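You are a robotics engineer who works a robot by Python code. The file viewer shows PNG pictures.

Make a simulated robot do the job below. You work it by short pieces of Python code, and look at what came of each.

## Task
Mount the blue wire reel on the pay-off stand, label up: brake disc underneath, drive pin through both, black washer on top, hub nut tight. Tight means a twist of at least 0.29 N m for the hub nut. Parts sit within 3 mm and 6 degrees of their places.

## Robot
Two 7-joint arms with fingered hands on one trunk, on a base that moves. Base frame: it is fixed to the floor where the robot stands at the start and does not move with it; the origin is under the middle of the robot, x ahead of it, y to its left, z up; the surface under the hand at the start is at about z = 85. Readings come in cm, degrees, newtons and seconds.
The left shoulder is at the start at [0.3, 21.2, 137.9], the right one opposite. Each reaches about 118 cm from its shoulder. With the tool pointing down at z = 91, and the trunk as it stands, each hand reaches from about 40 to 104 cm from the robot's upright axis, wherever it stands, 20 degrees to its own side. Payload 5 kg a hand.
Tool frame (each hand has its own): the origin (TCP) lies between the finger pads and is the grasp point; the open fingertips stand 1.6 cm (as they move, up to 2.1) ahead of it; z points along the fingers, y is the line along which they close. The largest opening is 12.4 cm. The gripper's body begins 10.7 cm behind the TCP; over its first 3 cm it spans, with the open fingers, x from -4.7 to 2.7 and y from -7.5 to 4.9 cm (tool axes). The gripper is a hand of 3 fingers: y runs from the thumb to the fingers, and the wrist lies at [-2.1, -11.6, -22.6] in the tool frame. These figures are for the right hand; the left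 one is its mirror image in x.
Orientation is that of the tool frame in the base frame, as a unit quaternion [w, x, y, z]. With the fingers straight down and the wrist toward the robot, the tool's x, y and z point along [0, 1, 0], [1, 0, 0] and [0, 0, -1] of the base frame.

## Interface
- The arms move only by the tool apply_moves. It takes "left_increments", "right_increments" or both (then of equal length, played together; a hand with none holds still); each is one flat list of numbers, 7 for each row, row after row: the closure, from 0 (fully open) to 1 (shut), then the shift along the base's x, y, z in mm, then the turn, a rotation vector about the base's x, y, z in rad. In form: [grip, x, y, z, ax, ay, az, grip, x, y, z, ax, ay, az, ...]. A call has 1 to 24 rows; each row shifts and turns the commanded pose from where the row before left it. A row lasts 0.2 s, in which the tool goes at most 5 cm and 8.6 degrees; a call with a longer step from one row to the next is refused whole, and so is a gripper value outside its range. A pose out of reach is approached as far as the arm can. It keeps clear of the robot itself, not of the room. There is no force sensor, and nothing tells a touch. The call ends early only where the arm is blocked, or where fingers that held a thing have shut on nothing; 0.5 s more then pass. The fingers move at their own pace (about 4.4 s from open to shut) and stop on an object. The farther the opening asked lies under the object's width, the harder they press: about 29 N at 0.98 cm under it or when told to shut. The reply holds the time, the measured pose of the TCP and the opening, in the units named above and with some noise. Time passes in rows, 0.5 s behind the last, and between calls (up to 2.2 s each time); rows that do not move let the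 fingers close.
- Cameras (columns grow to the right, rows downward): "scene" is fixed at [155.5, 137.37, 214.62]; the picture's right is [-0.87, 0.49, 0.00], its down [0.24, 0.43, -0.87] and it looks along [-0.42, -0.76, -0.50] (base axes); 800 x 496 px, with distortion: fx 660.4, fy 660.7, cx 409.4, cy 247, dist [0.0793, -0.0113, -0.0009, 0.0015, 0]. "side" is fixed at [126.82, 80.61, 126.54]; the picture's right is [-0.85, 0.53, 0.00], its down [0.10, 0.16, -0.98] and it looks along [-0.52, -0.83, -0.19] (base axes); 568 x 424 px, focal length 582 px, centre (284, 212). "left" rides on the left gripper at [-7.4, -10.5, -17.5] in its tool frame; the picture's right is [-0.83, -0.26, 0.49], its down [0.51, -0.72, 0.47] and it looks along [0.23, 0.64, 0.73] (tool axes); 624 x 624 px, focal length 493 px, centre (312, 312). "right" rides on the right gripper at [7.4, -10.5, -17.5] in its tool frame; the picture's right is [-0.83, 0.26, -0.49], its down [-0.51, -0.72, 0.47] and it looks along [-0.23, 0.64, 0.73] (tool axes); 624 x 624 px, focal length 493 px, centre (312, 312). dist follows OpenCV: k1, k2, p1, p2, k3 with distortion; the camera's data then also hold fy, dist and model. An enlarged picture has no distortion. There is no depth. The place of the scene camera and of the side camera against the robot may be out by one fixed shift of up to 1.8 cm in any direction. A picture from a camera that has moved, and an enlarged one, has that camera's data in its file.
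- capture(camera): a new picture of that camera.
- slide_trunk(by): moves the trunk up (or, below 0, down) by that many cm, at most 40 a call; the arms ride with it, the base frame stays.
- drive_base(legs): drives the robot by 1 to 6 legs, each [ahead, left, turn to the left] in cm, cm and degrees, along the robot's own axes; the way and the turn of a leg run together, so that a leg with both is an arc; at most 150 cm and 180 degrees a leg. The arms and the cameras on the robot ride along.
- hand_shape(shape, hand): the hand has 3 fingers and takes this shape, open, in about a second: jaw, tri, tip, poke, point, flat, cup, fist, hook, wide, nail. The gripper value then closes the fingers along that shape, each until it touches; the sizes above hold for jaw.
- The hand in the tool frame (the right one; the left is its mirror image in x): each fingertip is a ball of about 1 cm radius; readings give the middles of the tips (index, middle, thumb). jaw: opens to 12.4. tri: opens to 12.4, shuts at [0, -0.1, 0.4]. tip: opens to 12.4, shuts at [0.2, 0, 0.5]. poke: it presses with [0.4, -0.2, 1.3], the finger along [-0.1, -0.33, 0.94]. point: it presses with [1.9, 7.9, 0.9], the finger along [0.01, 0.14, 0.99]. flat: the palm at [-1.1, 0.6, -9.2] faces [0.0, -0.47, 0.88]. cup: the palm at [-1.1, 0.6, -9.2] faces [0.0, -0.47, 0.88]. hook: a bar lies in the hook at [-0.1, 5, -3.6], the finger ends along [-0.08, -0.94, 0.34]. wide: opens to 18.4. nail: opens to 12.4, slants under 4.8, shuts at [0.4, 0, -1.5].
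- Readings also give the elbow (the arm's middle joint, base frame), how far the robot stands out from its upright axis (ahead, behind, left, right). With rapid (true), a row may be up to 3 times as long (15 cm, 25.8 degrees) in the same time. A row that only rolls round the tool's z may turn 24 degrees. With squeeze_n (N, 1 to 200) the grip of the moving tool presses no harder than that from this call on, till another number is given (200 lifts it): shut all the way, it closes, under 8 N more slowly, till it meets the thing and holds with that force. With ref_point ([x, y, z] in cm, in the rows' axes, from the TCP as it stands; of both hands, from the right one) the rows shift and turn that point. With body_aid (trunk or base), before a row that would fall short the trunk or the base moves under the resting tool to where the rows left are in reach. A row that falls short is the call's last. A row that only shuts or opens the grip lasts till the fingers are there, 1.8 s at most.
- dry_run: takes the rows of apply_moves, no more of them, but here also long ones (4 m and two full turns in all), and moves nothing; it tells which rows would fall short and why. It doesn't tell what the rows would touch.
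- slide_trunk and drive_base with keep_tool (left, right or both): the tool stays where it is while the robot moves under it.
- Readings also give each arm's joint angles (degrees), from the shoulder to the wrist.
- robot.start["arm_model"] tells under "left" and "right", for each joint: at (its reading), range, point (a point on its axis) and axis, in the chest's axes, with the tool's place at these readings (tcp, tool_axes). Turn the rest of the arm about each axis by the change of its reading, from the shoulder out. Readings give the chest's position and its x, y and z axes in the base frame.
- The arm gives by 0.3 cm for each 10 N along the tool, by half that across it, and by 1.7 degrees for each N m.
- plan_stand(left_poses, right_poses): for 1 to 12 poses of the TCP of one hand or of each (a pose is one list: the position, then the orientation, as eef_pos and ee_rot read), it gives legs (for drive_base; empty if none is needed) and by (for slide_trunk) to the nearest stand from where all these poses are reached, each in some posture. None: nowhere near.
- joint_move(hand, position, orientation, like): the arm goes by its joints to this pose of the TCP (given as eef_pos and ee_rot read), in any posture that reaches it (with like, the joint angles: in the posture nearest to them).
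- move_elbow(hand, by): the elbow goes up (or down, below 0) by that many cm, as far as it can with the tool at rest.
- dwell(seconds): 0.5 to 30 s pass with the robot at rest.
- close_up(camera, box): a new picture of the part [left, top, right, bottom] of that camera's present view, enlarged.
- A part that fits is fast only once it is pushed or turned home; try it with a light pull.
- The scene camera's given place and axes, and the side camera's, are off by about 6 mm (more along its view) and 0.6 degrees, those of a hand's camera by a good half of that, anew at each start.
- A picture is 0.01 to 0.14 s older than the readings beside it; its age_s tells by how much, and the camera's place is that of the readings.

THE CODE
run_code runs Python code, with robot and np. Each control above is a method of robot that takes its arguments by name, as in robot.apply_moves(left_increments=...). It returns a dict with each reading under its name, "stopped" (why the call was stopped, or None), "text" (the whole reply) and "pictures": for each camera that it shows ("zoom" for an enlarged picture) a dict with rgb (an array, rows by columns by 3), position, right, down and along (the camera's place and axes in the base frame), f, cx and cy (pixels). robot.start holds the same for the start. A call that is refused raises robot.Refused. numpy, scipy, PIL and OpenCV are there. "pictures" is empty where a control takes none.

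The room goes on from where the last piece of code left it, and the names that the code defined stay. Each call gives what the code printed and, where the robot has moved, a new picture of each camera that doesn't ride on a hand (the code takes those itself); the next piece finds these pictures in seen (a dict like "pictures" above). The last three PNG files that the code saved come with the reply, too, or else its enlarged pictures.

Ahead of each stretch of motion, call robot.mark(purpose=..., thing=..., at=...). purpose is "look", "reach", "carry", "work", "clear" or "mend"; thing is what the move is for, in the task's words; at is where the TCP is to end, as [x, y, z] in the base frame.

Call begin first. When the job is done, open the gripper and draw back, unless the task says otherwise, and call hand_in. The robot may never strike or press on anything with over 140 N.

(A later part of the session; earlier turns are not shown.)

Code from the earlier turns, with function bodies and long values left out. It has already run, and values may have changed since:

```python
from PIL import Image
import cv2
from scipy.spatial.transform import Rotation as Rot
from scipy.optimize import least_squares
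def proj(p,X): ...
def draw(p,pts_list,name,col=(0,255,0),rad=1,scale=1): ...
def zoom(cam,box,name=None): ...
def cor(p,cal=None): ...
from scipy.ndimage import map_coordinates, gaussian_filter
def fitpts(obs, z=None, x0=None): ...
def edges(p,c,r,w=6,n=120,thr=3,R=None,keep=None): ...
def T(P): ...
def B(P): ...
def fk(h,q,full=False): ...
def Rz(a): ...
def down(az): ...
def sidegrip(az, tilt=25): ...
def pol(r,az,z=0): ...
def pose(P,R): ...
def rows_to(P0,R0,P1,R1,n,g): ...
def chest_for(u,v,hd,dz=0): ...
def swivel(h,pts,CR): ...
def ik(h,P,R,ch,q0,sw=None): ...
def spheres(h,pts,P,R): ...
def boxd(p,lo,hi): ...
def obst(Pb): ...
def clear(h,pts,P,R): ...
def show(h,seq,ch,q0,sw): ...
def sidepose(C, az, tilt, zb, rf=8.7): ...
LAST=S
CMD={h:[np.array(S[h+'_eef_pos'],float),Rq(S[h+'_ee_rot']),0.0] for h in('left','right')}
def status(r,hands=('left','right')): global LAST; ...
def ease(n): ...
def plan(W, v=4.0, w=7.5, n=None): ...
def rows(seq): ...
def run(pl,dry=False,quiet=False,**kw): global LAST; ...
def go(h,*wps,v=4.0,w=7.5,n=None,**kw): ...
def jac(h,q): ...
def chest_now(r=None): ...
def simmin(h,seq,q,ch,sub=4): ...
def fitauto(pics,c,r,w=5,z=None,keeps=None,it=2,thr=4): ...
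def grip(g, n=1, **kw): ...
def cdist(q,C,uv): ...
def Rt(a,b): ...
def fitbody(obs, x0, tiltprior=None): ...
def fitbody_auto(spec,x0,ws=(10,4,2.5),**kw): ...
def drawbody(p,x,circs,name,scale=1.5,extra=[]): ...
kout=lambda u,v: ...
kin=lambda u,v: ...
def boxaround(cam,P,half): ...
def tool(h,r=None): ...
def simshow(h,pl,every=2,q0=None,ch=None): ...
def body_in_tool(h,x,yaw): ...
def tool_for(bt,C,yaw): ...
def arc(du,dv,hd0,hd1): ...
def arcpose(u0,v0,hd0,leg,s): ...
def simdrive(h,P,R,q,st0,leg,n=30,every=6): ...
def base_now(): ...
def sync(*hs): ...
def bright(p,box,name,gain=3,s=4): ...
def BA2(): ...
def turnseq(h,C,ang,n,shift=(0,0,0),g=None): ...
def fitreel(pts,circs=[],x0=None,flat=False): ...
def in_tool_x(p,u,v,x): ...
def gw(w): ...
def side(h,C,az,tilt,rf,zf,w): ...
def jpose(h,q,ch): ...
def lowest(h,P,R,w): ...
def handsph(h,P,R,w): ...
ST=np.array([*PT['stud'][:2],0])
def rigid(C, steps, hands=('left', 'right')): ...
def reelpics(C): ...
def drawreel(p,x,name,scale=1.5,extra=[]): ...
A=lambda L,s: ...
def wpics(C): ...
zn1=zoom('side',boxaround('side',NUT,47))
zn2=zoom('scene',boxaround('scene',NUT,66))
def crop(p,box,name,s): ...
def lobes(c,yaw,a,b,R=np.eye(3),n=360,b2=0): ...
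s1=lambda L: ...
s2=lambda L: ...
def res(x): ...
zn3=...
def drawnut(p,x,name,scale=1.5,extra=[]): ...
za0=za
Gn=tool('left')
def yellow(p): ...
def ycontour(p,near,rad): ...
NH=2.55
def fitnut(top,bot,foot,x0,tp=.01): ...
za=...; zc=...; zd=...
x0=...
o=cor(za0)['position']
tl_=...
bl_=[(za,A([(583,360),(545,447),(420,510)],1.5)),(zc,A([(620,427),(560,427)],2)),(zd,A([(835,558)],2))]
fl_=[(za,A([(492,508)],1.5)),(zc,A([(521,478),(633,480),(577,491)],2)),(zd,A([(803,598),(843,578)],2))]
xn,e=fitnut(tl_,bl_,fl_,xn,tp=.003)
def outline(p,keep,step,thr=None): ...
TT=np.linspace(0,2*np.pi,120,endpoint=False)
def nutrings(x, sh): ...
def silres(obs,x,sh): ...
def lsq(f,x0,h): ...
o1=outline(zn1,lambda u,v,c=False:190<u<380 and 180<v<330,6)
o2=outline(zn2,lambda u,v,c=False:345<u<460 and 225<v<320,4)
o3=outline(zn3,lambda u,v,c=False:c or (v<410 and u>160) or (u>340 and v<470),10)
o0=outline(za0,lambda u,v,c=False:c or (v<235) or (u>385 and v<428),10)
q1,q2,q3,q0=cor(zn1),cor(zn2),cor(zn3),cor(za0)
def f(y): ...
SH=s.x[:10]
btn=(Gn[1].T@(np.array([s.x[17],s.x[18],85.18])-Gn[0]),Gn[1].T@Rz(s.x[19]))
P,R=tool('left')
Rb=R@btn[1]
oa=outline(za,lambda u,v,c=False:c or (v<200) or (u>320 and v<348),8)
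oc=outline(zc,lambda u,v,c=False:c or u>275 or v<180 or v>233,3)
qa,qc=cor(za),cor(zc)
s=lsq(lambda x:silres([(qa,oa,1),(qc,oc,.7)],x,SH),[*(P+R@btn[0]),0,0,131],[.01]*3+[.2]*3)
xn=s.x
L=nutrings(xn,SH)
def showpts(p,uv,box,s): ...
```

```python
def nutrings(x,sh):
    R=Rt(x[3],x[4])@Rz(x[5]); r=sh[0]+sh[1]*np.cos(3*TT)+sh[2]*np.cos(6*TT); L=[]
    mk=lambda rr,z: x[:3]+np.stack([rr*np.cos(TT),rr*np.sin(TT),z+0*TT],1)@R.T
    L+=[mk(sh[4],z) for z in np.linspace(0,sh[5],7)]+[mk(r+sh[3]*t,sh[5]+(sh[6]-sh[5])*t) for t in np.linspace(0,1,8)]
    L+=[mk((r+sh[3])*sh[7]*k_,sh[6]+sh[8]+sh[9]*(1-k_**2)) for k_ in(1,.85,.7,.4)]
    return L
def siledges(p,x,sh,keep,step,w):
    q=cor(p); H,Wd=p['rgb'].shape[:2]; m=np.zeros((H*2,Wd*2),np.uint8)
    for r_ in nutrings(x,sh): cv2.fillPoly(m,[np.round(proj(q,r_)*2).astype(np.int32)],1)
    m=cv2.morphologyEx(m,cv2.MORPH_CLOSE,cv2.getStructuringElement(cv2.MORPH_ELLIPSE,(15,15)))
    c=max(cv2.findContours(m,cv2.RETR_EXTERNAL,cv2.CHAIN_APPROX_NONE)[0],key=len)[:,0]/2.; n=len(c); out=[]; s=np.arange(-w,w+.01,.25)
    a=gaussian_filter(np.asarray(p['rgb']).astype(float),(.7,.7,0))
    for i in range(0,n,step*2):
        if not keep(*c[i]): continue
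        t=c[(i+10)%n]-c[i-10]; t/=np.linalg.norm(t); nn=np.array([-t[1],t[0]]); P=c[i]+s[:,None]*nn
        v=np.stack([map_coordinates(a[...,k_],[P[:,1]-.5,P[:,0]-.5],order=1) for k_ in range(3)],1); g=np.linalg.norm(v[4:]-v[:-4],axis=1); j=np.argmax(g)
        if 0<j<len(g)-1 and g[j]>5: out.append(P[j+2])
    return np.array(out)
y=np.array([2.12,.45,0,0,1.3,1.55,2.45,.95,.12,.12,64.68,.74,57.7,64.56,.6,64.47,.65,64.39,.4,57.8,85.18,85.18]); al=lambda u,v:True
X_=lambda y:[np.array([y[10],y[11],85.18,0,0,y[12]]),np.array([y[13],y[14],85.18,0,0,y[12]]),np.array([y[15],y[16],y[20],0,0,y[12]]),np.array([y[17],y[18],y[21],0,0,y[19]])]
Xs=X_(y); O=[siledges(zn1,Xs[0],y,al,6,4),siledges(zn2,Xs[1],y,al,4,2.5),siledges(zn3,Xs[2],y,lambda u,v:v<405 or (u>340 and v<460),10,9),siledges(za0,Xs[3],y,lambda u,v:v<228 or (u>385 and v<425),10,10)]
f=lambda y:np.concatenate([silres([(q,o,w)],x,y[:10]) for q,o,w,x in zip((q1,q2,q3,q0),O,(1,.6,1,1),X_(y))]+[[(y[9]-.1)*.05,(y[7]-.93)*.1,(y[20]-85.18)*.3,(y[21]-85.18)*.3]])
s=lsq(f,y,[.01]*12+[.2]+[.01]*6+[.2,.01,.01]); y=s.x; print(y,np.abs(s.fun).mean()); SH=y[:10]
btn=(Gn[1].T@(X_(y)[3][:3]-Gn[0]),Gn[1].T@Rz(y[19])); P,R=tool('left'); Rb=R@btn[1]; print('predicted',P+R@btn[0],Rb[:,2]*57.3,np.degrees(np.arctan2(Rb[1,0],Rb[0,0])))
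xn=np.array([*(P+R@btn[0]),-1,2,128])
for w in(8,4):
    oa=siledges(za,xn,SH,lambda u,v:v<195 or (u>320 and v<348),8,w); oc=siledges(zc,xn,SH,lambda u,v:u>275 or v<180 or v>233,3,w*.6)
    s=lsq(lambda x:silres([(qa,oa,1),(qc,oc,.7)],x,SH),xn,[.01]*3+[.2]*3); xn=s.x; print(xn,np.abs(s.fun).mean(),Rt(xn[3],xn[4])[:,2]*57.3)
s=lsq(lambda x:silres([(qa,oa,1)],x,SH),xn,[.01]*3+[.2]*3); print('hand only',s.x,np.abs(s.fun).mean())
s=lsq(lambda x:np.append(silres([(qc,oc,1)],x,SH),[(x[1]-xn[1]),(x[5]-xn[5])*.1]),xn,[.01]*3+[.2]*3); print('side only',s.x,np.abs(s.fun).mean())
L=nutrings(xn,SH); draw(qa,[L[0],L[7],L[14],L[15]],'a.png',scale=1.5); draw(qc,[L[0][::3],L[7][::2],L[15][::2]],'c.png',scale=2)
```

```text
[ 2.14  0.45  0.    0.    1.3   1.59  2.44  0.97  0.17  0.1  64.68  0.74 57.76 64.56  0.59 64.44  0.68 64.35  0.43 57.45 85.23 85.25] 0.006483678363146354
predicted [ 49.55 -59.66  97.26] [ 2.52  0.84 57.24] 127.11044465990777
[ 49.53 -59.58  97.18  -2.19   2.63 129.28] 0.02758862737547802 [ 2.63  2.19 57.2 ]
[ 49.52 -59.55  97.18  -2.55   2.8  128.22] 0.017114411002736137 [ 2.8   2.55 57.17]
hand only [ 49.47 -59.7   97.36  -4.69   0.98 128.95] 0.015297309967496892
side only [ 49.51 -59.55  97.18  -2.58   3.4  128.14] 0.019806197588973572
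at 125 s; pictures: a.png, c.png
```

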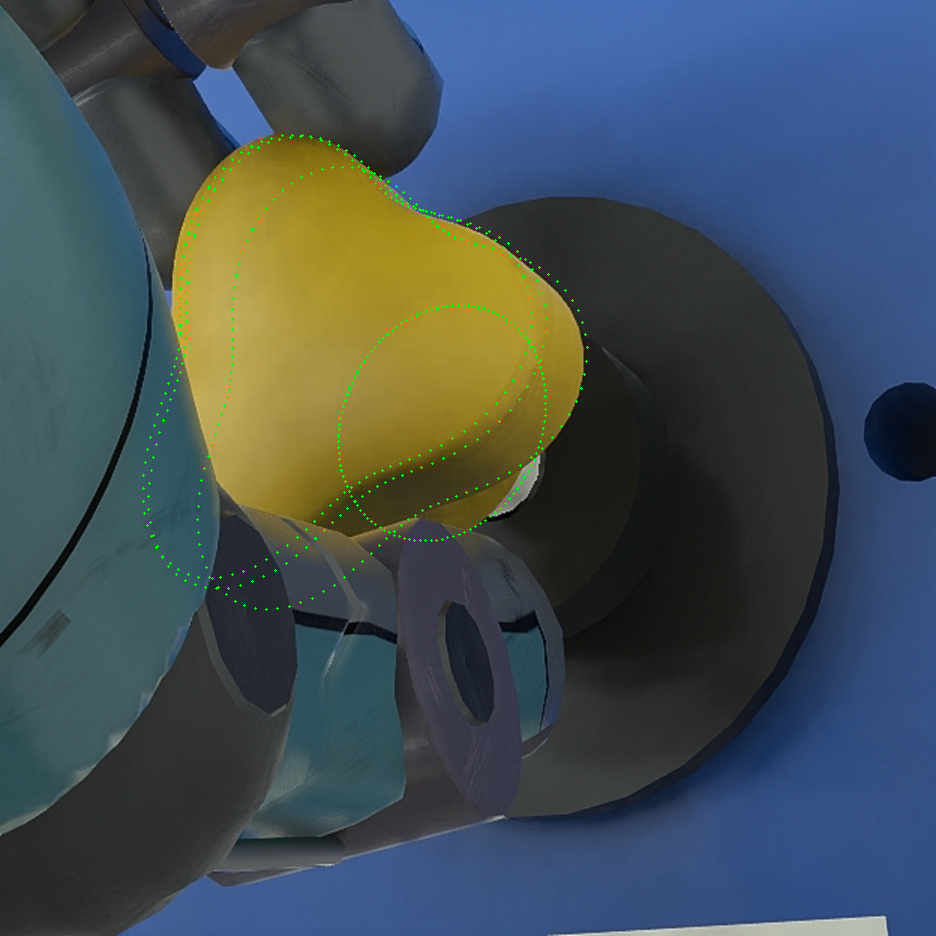

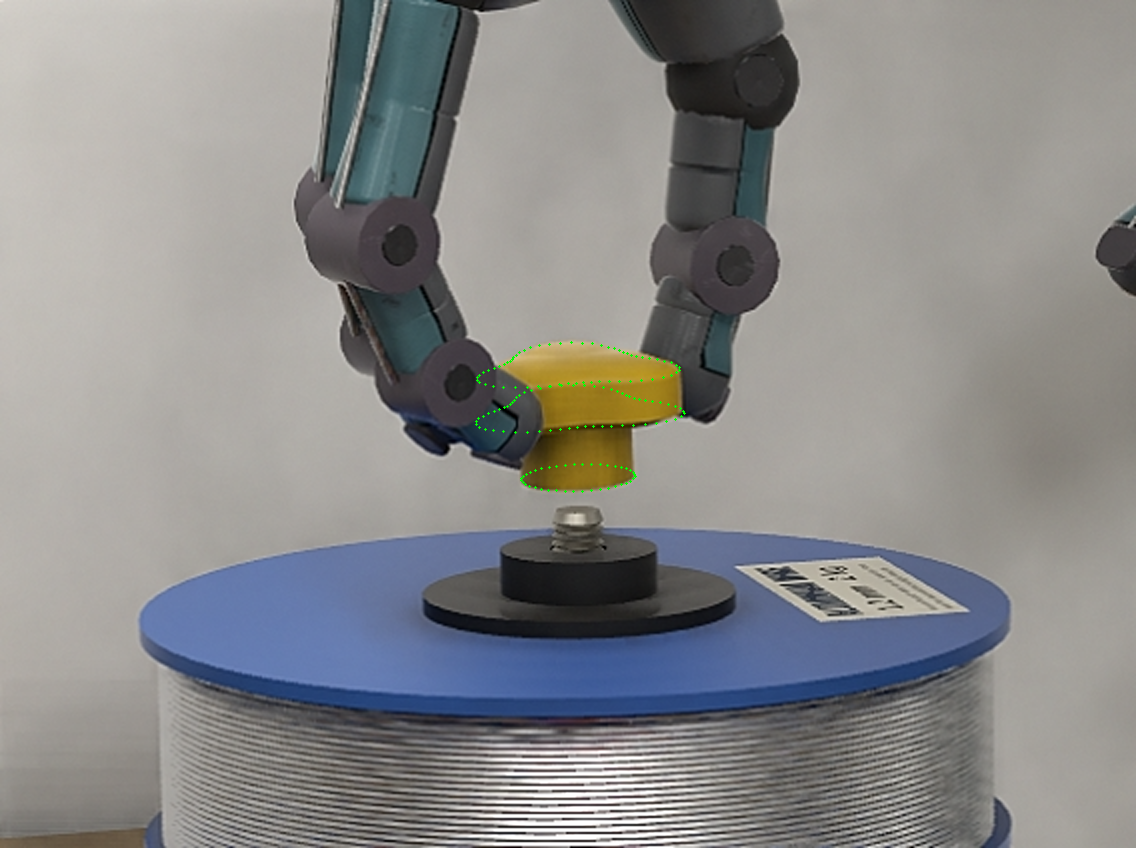

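```python
qd=cor(zd)
def ringedge(p,x,idx,keep,w):
    q=cor(p); C=proj(q,nutrings(x,SH)[idx]); n=len(C); a=gaussian_filter(np.asarray(p['rgb']).astype(float),(.7,.7,0)); out=[]; s=np.arange(-w,w+.01,.25)
    for i in range(n):
        if not keep(*C[i]): continue
        t=C[(i+1)%n]-C[i-1]; t/=np.linalg.norm(t); P=C[i]+s[:,None]*np.array([-t[1],t[0]])
        v=np.stack([map_coordinates(a[...,k_],[P[:,1]-.5,P[:,0]-.5],order=1) for k_ in range(3)],1); g=np.linalg.norm(v[4:]-v[:-4],axis=1); j=np.argmax(g)
        if 0<j<len(g)-1: out.append(P[j+2])
    return np.array(out)
y=np.array([49.55,-59.6,97.2,-3,1,130,0,0,0,0,0,0.])
ad=lambda y,i: y[:6]+np.append(y[i:i+3],[0,0,0])
for w in(10,6,4):
    oa=siledges(za,y[:6],SH,lambda u,v:v<195 or (u>320 and v<348),8,w); oc=siledges(zc,ad(y,6),SH,lambda u,v:u>275 or v<180 or v>233,3,w*.5); od=siledges(zd,ad(y,9),SH,lambda u,v:u>392 or v<255,3,w*.4)
    ic=ringedge(zc,ad(y,6),7,lambda u,v:274<u<318 and v>208,4)
    def f(y):
        return np.concatenate([silres([(qa,oa,1)],y[:6],SH),silres([(qc,oc,1)],ad(y,6),SH),silres([(qd,od,.6)],ad(y,9),SH),cdist(0,proj(qc,nutrings(ad(y,6),SH)[7]),ic)/zc['f']*162,y[6:]*.1])
    s=lsq(f,y,[.01]*3+[.2]*3+[.01]*6); y=s.x; print(y,np.abs(s.fun).mean())
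xn=y[:6]
L=nutrings(xn,SH); draw(qa,[L[0],L[7],L[15]],'a.png',scale=1.5); L=nutrings(ad(y,6),SH); draw(qc,[L[0][::3],L[7][::2],L[15][::2]],'c.png',scale=2)
```

```text
[ 49.32 -59.58  97.51  -1.72   2.95 127.21   0.43   0.48  -0.24   0.13  -0.15  -0.51] 0.020827282667672458
[ 49.36 -59.55  97.46  -1.61   2.98 127.22   0.33   0.34  -0.22   0.11  -0.15  -0.44] 0.016909119170607917
[ 49.39 -59.53  97.41  -1.44   2.92 127.24   0.51   0.69  -0.09   0.14  -0.04  -0.3 ] 0.01436811589654769
at 125 s; pictures: a.png, c.png
```

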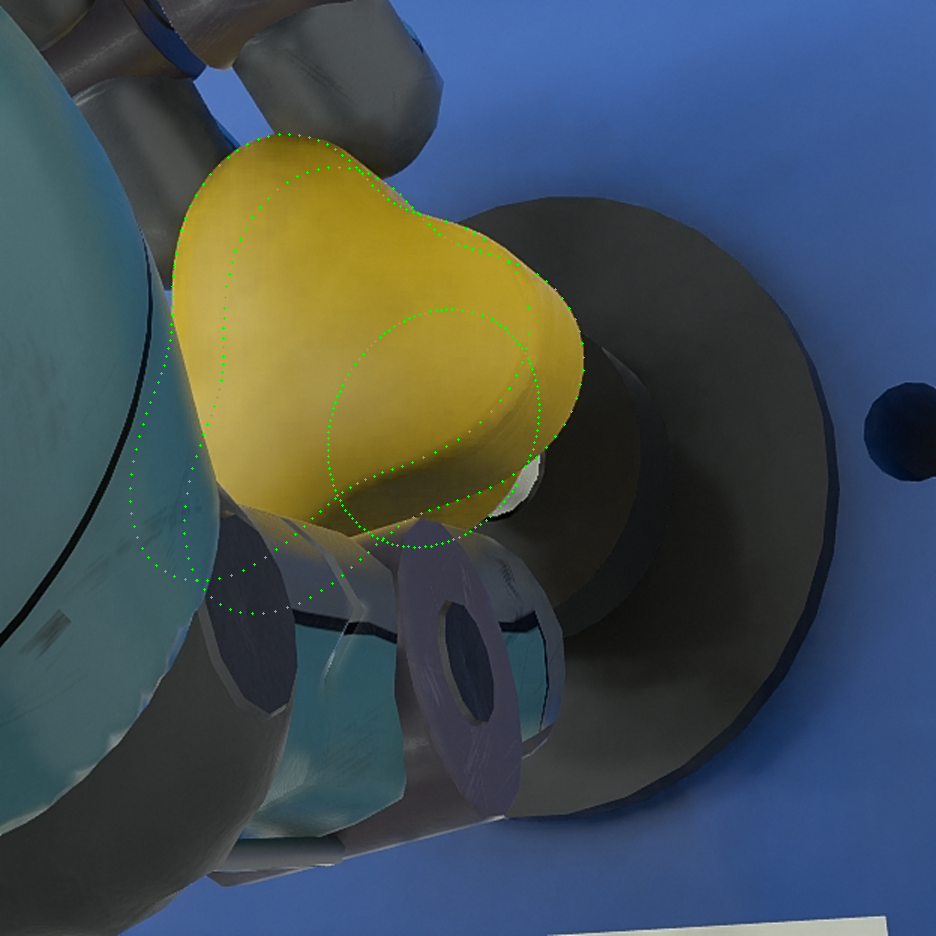

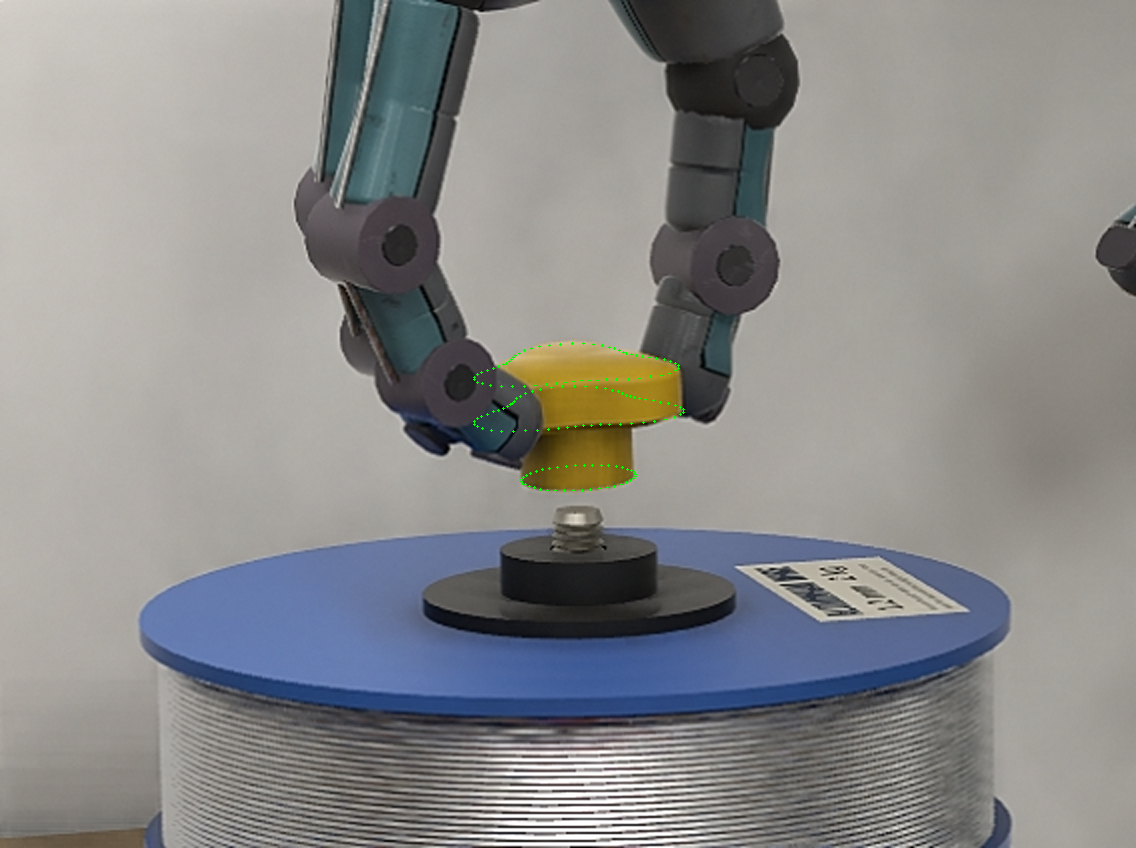

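```python
Fo=np.array([49.52,-59.44,97.19]); Rc=Rt(-1.2,2.7).T
st_=rigid(Fo,[([.02,.01,-.2],Rc),([.02,.01,-.55],Rc),([.02,.01,-.85],Rc),([.02,.01,-1.15],Rc)],['left'])['left']
zprev=tool('left')[0][2]
r=run({'left':[tuple(CMD['left'])]+st_}); print('went',zprev-tool('left')[0][2])
NB=[206,168,301,239]
def nutview(name='c.png'):
    z=zoom('side',NB); u,v=proj(cor(z),ST+[0,0,97])[0]; crop(z,[int(u)-90,int(v)-80,int(u)+90,int(v)+70],name,6); return z
zc1=nutview(); za1=zoom('left',[225,335,445,555],'a.png')
```

```text
t 125.9 stopped None base [6.72, -6.75, -52.7] chest [5.64, -5.14, 138.15]
left T [ 62.91 -45.5   98.38] err [ 0.04 -0.16  0.19] [ 0.06 -0.08 -0.14] w 3.84 tips [[-0.97, 2.81, 0.46], [1.59, 2.63, 0.46], [-0.07, -3.24, 0.25]]
   q [89.2, 19.5, -101.7, 93.6, 54.5, -103.3, 132.1] sw 95 elb [ 65.15  -6.81 131.39] wall/cam:7.7 tray/hand:21.0
went 1.1200000000000045
at 126 s; pictures: scene, side, c.png, a.png
```

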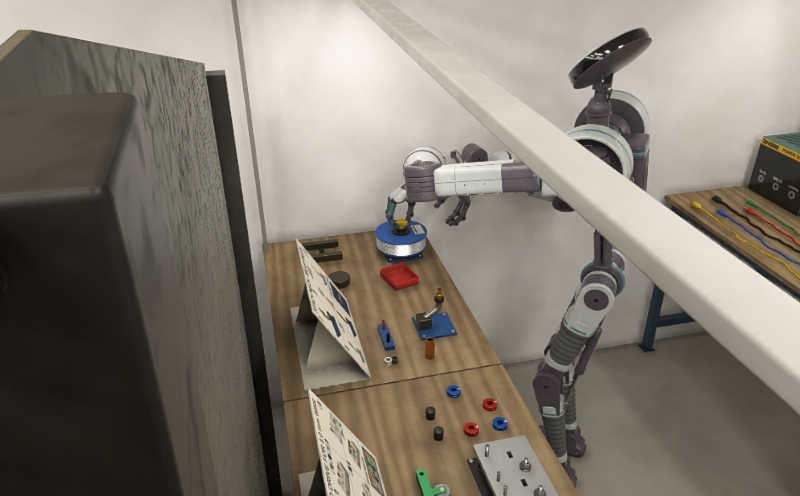

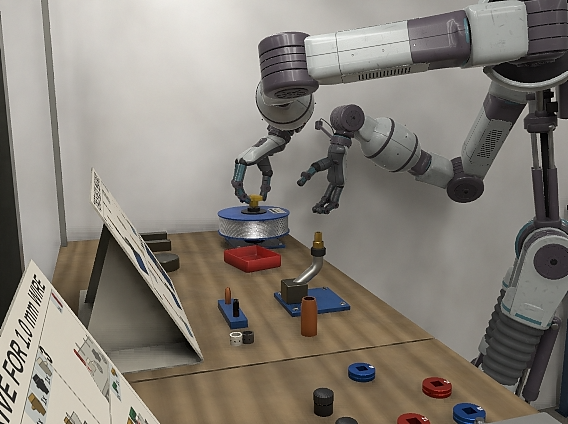

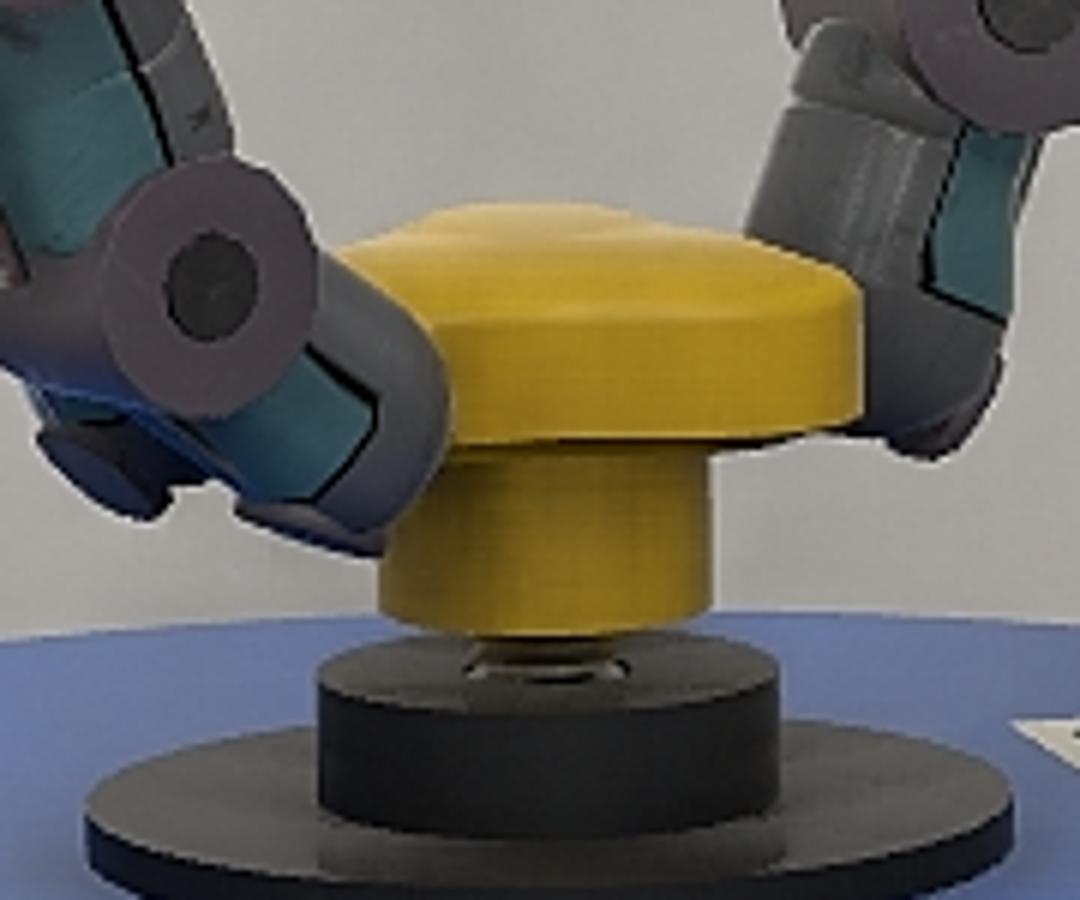

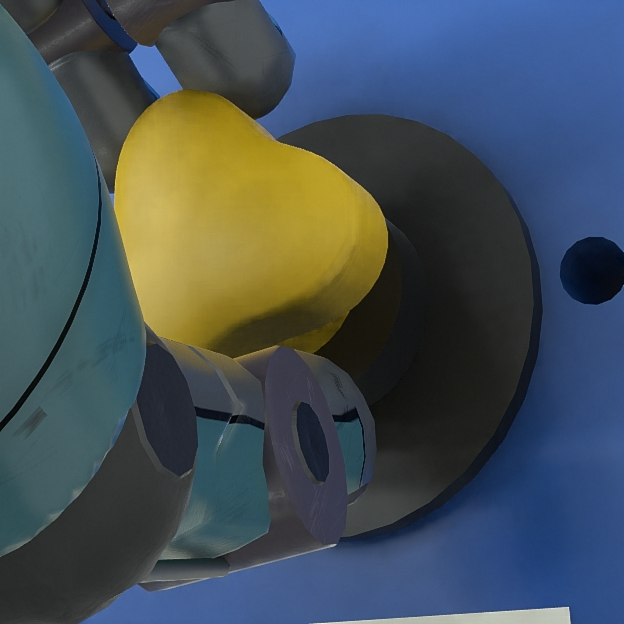

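```python
print(CMD['left'])
print(LAST['text'] if isinstance(LAST,dict) else LAST)
nutview('c.png'); zoom('left',[225,335,445,555],'a.png')
```

```text
[array([ 49.68, -59.47,  98.19]), array([[-0.07,  1.  ,  0.02],
       [ 1.  ,  0.07,  0.01],
       [ 0.01,  0.02, -1.  ]]), 1]
time: 125.9
left_eef_pos: [49.72, -59.63, 98.38]
left_ee_rot: [0.003, 0.684, 0.729, 0.013]
left_width: 3.84
left_shape: jaw
left_fingertips: [[-0.97, 2.81, 0.46], [1.59, 2.63, 0.46], [-0.07, -3.24, 0.25]]
left_joint angles: [89.2, 19.5, -101.7, 93.6, 54.5, -103.3, 132.1]
left_elbow: [61.45, -22.69, 131.39]
right_eef_pos: [30.23, -60.4, 96.67]
right_ee_rot: [-0.333, 0.641, -0.612, 0.323]
right_width: 8.31
right_shape: jaw
right_fingertips: [[0.76, 5.15, 0.45], [-1.59, 5.15, 0.54], [-0.05, -5.31, 0.26]]
right_joint angles: [23.8, 31.2, -21.5, 120.8, 46.2, -102.5, 164.7]
right_elbow: [-19.82, -46.4, 99.3]
left joints allow a turn about the tool's z of: [110.0, -50.0]
trunk travel left (down, up): [-56.5, -0.1]
robot x, y, heading: [6.72, -6.75, -52.7]
stands out: [73.6, 26.0, 41.9, 53.9]
chest position: [5.64, -5.14, 138.15]
chest axes: [[0.6004, -0.7919, -0.1113], [0.7969, 0.6041, 0.0002], [0.0671, -0.0888, 0.9938]]
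at 126 s; pictures: c.png, a.png
```

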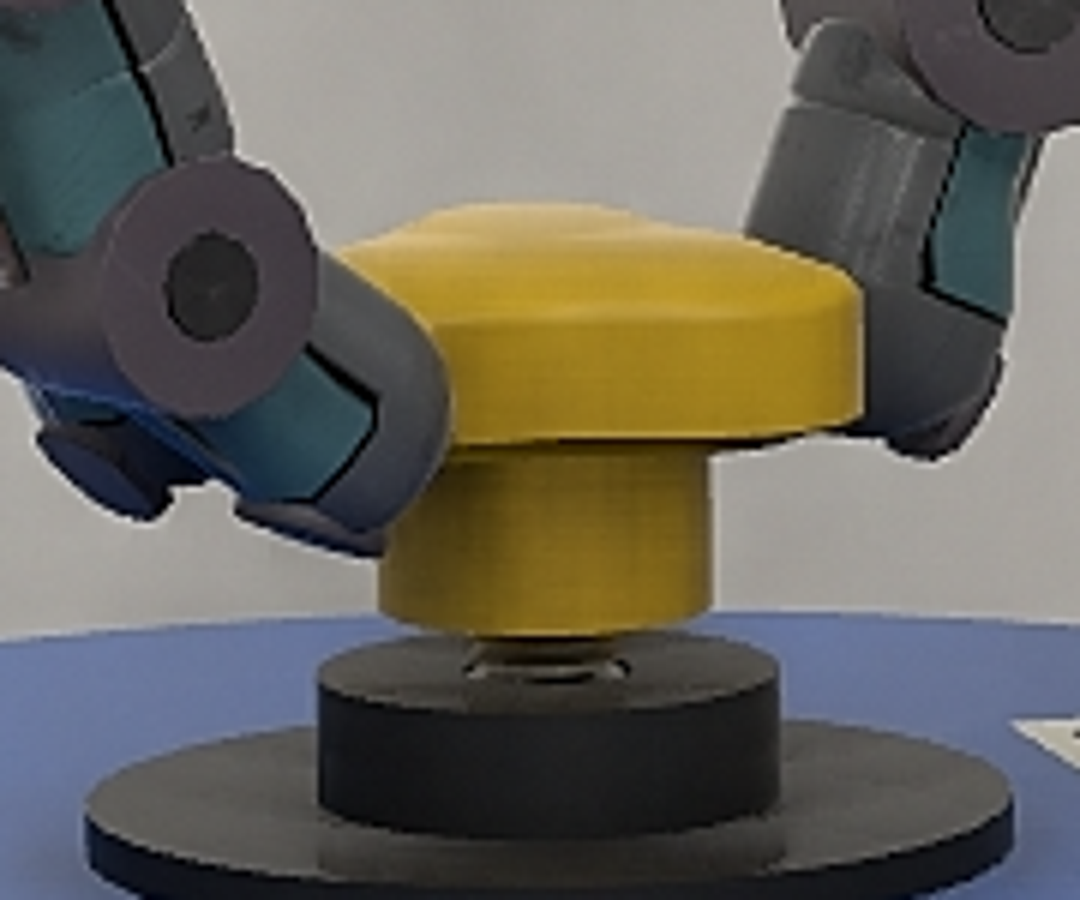

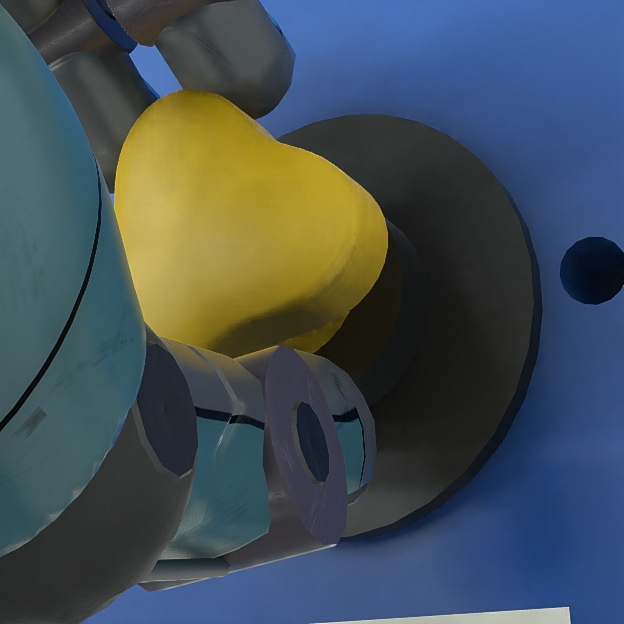

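```python
P,R=tool('left'); err=P-CMD['left'][0]; print(err, T(P), ST)
Cc=ST[:2]-np.array([0.04,-0.16])
sq=turnseq('left',Cc,-240,22,shift=(0,0,-0.35))
print(max(np.degrees(Rot.from_matrix(b[1]@a[1].T).magnitude()) for a,b in zip(sq[:-1],sq[1:])))
try: run({'left':sq},dry=True)
except Exception as e: print(e)
Q=simshow('left',{'left':sq},2)
print(robot.start['arm_model']['left'])
```

```text
[ 0.04 -0.16  0.19] [ 62.91 -45.5   98.38] [ 49.59 -59.43   0.  ]
11.881188118811929
22 rows: every row is in reach
left fingertips at the last pose, as now bent (base frame): [[48.9, -56.3, 97.5], [47.0, -57.7, 97.6], [51.6, -61.7, 97.6]]
1 [ 63. -45.  98.] [  91.   22. -104.   98.   50.  -96.  123.] sw 97 [ 66.  -5. 133.] wall/cam:10.1 tray/hand:20.9
3 [ 63. -45.  98.] [  93.   27. -107.  104.   44.  -82.  107.] sw 100 [ 68.  -1. 134.] wall/cam:15.3 table/hand:21.0
5 [ 63. -45.  98.] [  95.   32. -110.  107.   42.  -64.   88.] sw 103 [ 69.   3. 136.] wall/hand:17.8 table/hand:20.9
7 [ 63. -45.  98.] [  98.   36. -114.  105.   47.  -44.   64.] sw 106 [ 69.   6. 138.] wall/hand:17.4 table/hand:20.9
9 [ 62. -45.  98.] [ 105.   34. -123.  100.   72.  -24.   27.] sw 115 [ 69.   5. 142.] wall/hand:17.2 table/hand:20.9
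11 [ 62. -45.  98.] [  99.   35. -115.   92.  112.  -31.  -34.] sw 109 [ 69.   6. 138.] wall/hand:17.3 table/hand:20.8
13 [ 62. -45.  98.] [  91.   33. -104.   83.  124.  -51.  -66.] sw 100 [ 69.   4. 133.] wall/hand:17.6 table/hand:20.8
15 [ 62. -45.  98.] [  89.   27. -101.   73.  128.  -69.  -89.] sw 98 [ 67.  -1. 132.] wall/hand:18.0 table/hand:20.8
17 [ 63. -45.  98.] [  89.   21. -101.   64.  127.  -85. -109.] sw 98 [ 66.  -6. 132.] wall/wrist:13.5 table/hand:20.7
19 [ 63. -45.  98.] [  90.   15. -103.   59.  123.  -98. -128.] sw 100 [ 64. -11. 132.] wall/wrist:9.0 tray/hand:20.5
21 [ 63. -45.  98.] [  91.   12. -104.   57.  119. -102. -139.] sw 101 [ 62. -13. 132.] wall/wrist:7.0 tray/hand:20.3
{'at': [97.37, 7.76, -83.02, 72.65, 55.02, -80.95, 65.52], 'range': [[-66.0, 170.0], [-23.0, 147.0], [-147.0, 147.0], [2.0, 144.0], [-164.0, 164.0], [-115.0, 115.0], [-172.0, 172.0]], 'point': [[2.0, 12.79, 0.0], [2.0, 21.17, 0.0], [16.1, 23.11, 1.82], [49.43, 24.1, 6.57], [58.4, 12.92, 9.25], [70.56, -14.06, 14.34], [74.36, -14.06, 10.36]], 'axis': [[0.0, -1.0, 0.0], [-0.1283, 0.0, 0.9917], [-0.9827, -0.1351, -0.1271], [0.1436, -0.1204, -0.9823], [-0.405, 0.8985, -0.1693], [-0.6575, -0.4149, -0.6289], [-0.6911, -0.0003, 0.7227]], 'slides': [False, False, False, False, False, False, False], 'tcp': [84.7, -16.19, -6.7], 'tool_axes': [[-0.0007, 1.0, -0.0002], [0.9931, 0.0007, 0.117], [0.117, -0.0001, -0.9931]]}
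at 126 s; pictures: scene, side
```

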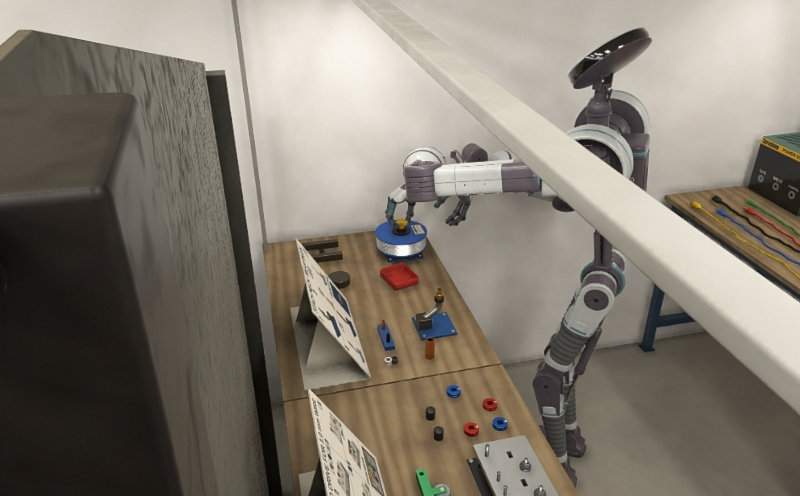

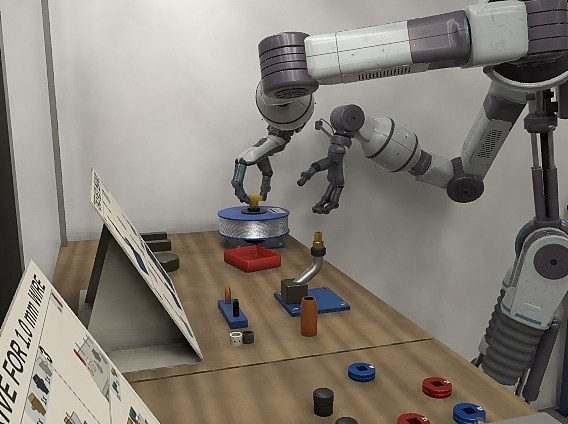

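```python
ch=chest_now()
pr=fk('right',LAST['right_joint angles'],True)[2]@ch[1].T+ch[0]
PR,RR=tool('right')
print(np.round([T(p) for p in pr],1),T(PR), T(PR+RR@np.array([7.4,-10.5,-17.5])))
def seg(a,b,n=12): return [a+(b-a)*s for s in np.linspace(0,1,n)]
rb=np.array([PR+RR@np.array([x,y,z]) for x in(-4.7,3.1) for y in (-8.3,0,7) for z in(-15.9,-8,1.5)]+seg(pr[-1],PR)+seg(pr[3],pr[5]))
for i,q in enumerate(Q):
    pl_=fk('left',q,True)[2]@ch[1].T+ch[0]; P,R,_=sq[i+1]
    cam=P+R@np.array([-7.4,-10.5,-17.5])
    fa=np.array(seg(pl_[3],pl_[5]))
    print(i,np.round(T(cam)),'cam',round(np.linalg.norm(rb-cam,axis=1).min(),1),'forearm',round(np.linalg.norm(rb[:,None]-fa[None],axis=2).min(),1))
```

```text
[[  0.3 -14.8 137.9]
 [ -4.9 -21.4 137.9]
 [ -6.7 -29.5 126.2]
 [ -7.4 -49.6  99.2]
 [  6.2 -52.1 104. ]
 [ 32.1 -52.3 119. ]
 [ 33.8 -51.8 113.8]] [ 44.21 -51.06  96.67] [ 38.27 -60.45 115.32]
0 [ 54. -55. 115.] cam 13.0 forearm 15.8
1 [ 53. -54. 115.] cam 11.8 forearm 15.9
2 [ 51. -52. 115.] cam 11.0 forearm 16.7
3 [ 50. -49. 115.] cam 11.2 forearm 18.0
4 [ 49. -46. 115.] cam 11.1 forearm 19.7
5 [ 49. -44. 115.] cam 11.6 forearm 20.9
6 [ 50. -41. 115.] cam 13.0 forearm 22.2
7 [ 51. -38. 115.] cam 14.4 forearm 23.6
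8 [ 53. -36. 115.] cam 15.8 forearm 25.0
9 [ 55. -34. 115.] cam 17.5 forearm 26.4
10 [ 57. -33. 115.] cam 19.3 forearm 27.7
11 [ 60. -32. 115.] cam 21.1 forearm 28.8
12 [ 63. -32. 115.] cam 22.8 forearm 29.8
13 [ 65. -32. 115.] cam 24.5 forearm 30.5
14 [ 68. -33. 115.] cam 25.9 forearm 31.1
15 [ 70. -34. 115.] cam 27.2 forearm 31.0
16 [ 72. -36. 115.] cam 28.3 forearm 30.5
17 [ 74. -38. 115.] cam 29.1 forearm 29.8
18 [ 75. -41. 115.] cam 29.7 forearm 28.9
19 [ 76. -44. 115.] cam 29.3 forearm 27.8
20 [ 76. -46. 115.] cam 28.8 forearm 26.9
21 [ 76. -47. 115.] cam 28.5 forearm 26.4
at 126 s; pictures: none, as the robot has not moved
```

```python
P0,R0,g0=CMD['left']
robot.mark(purpose='work',thing='hub nut',at=[float(x) for x in (P0+[0,0,-0.2])])
r=run({'left':[(P0,R0,g0),(P0+[0,0,-0.1],R0,g0),(P0+[0,0,-0.2],R0,g0)]})
nutview('c.png'); zoom('left',[225,335,445,555],'a.png')
```

```text
t 126.4 stopped None base [6.72, -6.75, -52.7] chest [5.64, -5.09, 138.16]
left T [ 62.89 -45.48  98.35] err [ 0.03 -0.14  0.36] [-0.02 -0.16  0.02] w 3.88 tips [[-0.97, 2.81, 0.46], [1.59, 2.63, 0.46], [-0.07, -3.24, 0.25]]
   q [89.1, 19.5, -101.7, 93.6, 54.4, -103.3, 132.1] sw 95 elb [ 65.15  -6.81 131.39] wall/cam:7.7 tray/hand:20.9
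at 126 s; pictures: scene, side, c.png, a.png
```

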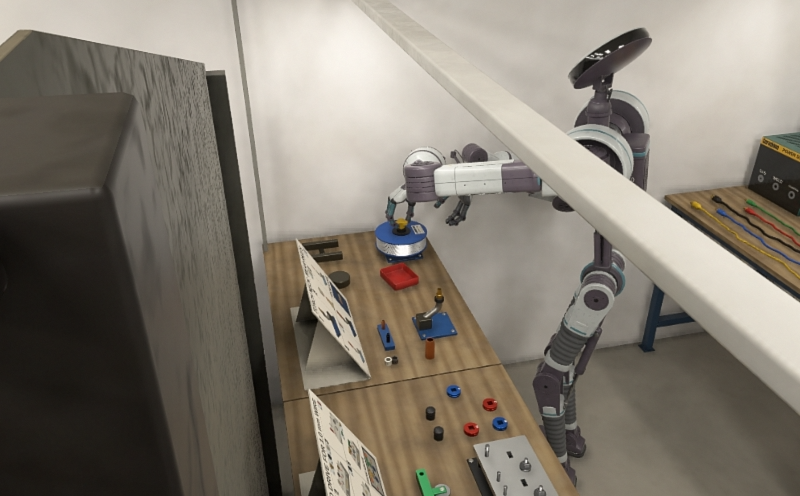

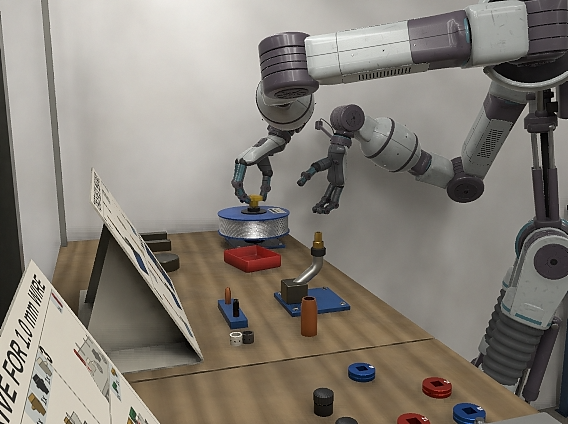

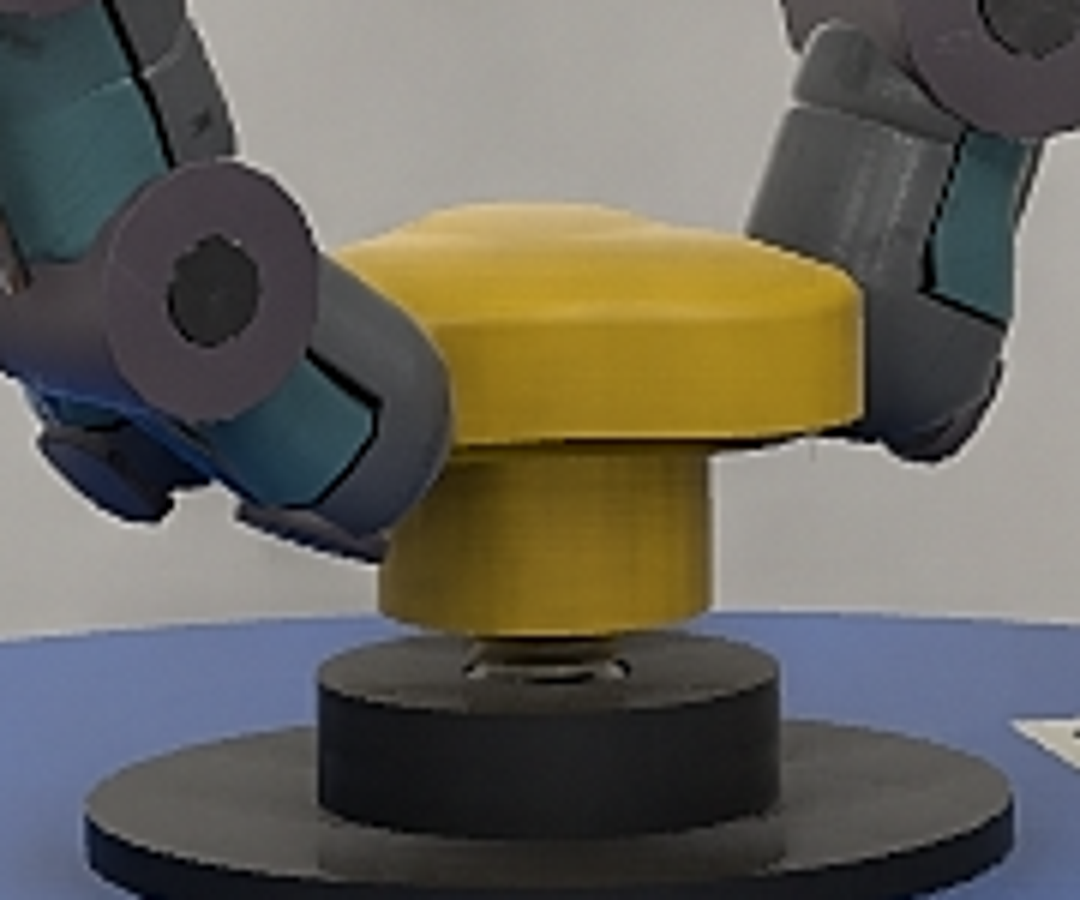

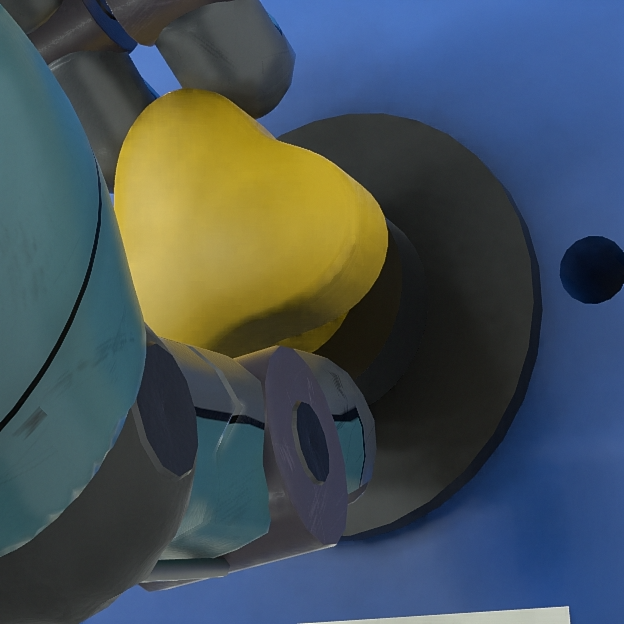

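```python
def screw(ang,dz,n1,n2=None,**kw):
    sq=turnseq('left',Cc,ang,n1,shift=(0,0,dz))
    robot.mark(purpose='work',thing='hub nut',at=[float(x) for x in sq[-1][0]+np.array([0.04,-0.16,0.19])])
    try: return run({'left':sq},**kw)
    except robot.Refused as e:
        print('refused',e)
        if n2: return run({'left':turnseq('left',Cc,ang,n2,shift=(0,0,dz))},**kw)
r=screw(-120,-0.07,11,19)
nutview('c.png'); zoom('left',[225,335,445,555],'a.png')
```

```text
t 129.1 stopped None base [6.73, -6.75, -52.7] chest [5.62, -5.11, 138.23]
left T [ 62.58 -45.3   98.35] err [ 0.13 -0.07  0.43] [-0.57 -0.39 -0.28] w 3.88 tips [[-0.85, 2.69, 0.49], [1.59, 2.63, 0.46], [-0.17, -3.15, 0.32]]
   q [105.0, 33.8, -123.8, 96.9, 98.0, -21.9, -7.2] sw 116 elb [ 68.8    4.96 142.21] wall/hand:17.3 table/hand:21.2
at 129 s; pictures: scene, side, c.png, a.png
```

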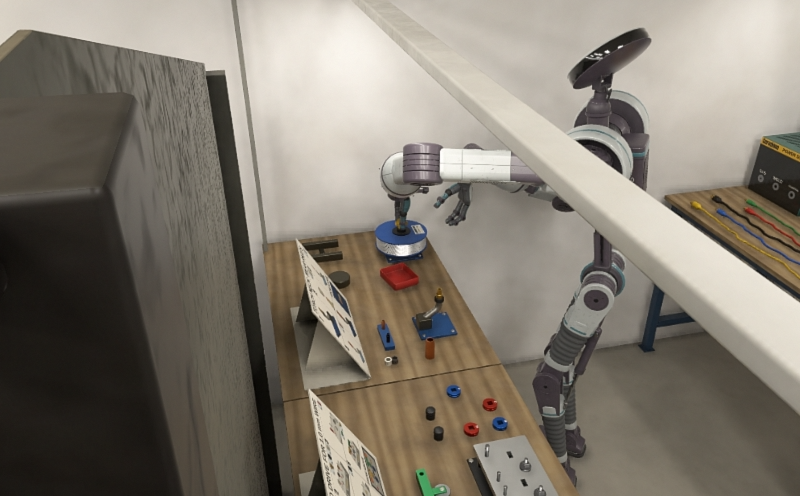

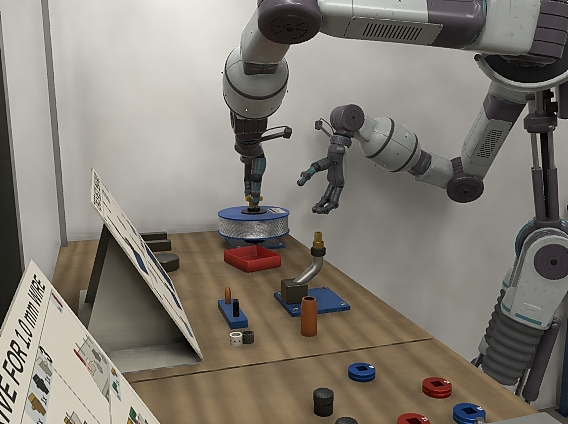

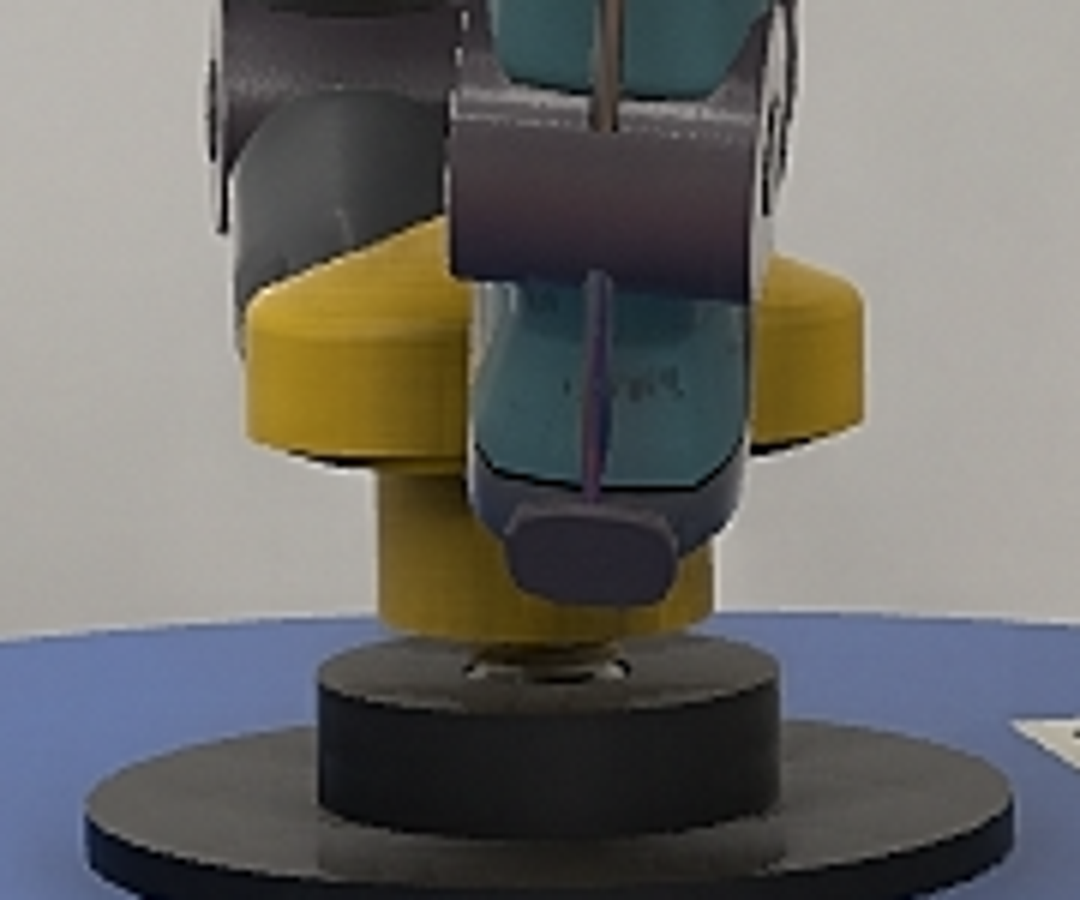

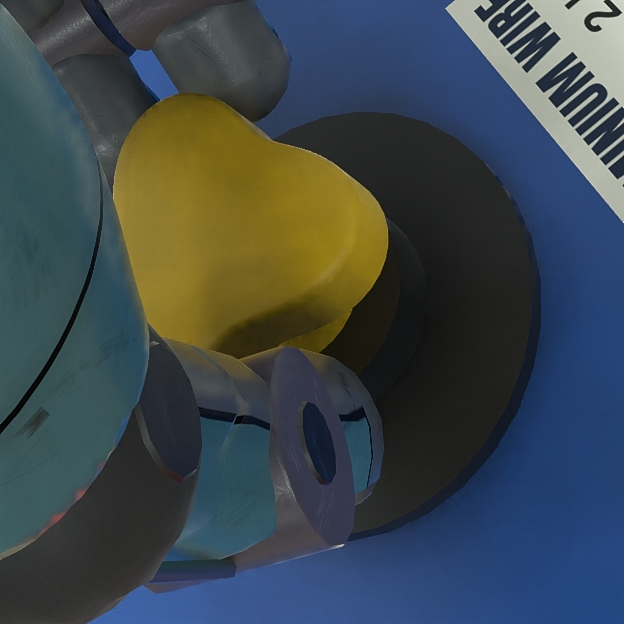

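```python
r=screw(-120,-0.03,11,19)
nutview('c.png'); zoom('left',[225,335,445,555],'a.png')
```

```text
t 131.7 stopped None base [6.73, -6.75, -52.7] chest [5.64, -5.17, 138.19]
left T [ 62.93 -45.04  98.24] err [ 0.19 -0.12  0.35] [-0.42 -0.02 -0.07] w 3.78 tips [[-0.85, 2.69, 0.49], [1.54, 2.56, 0.47], [0.0, -3.33, 0.46]]
   q [90.6, 12.5, -103.2, 57.9, 118.4, -102.7, -138.7] sw 100 elb [ 62.53 -12.31 132.21] wall/wrist:7.1 tray/hand:20.7
at 132 s; pictures: scene, side, c.png, a.png
```

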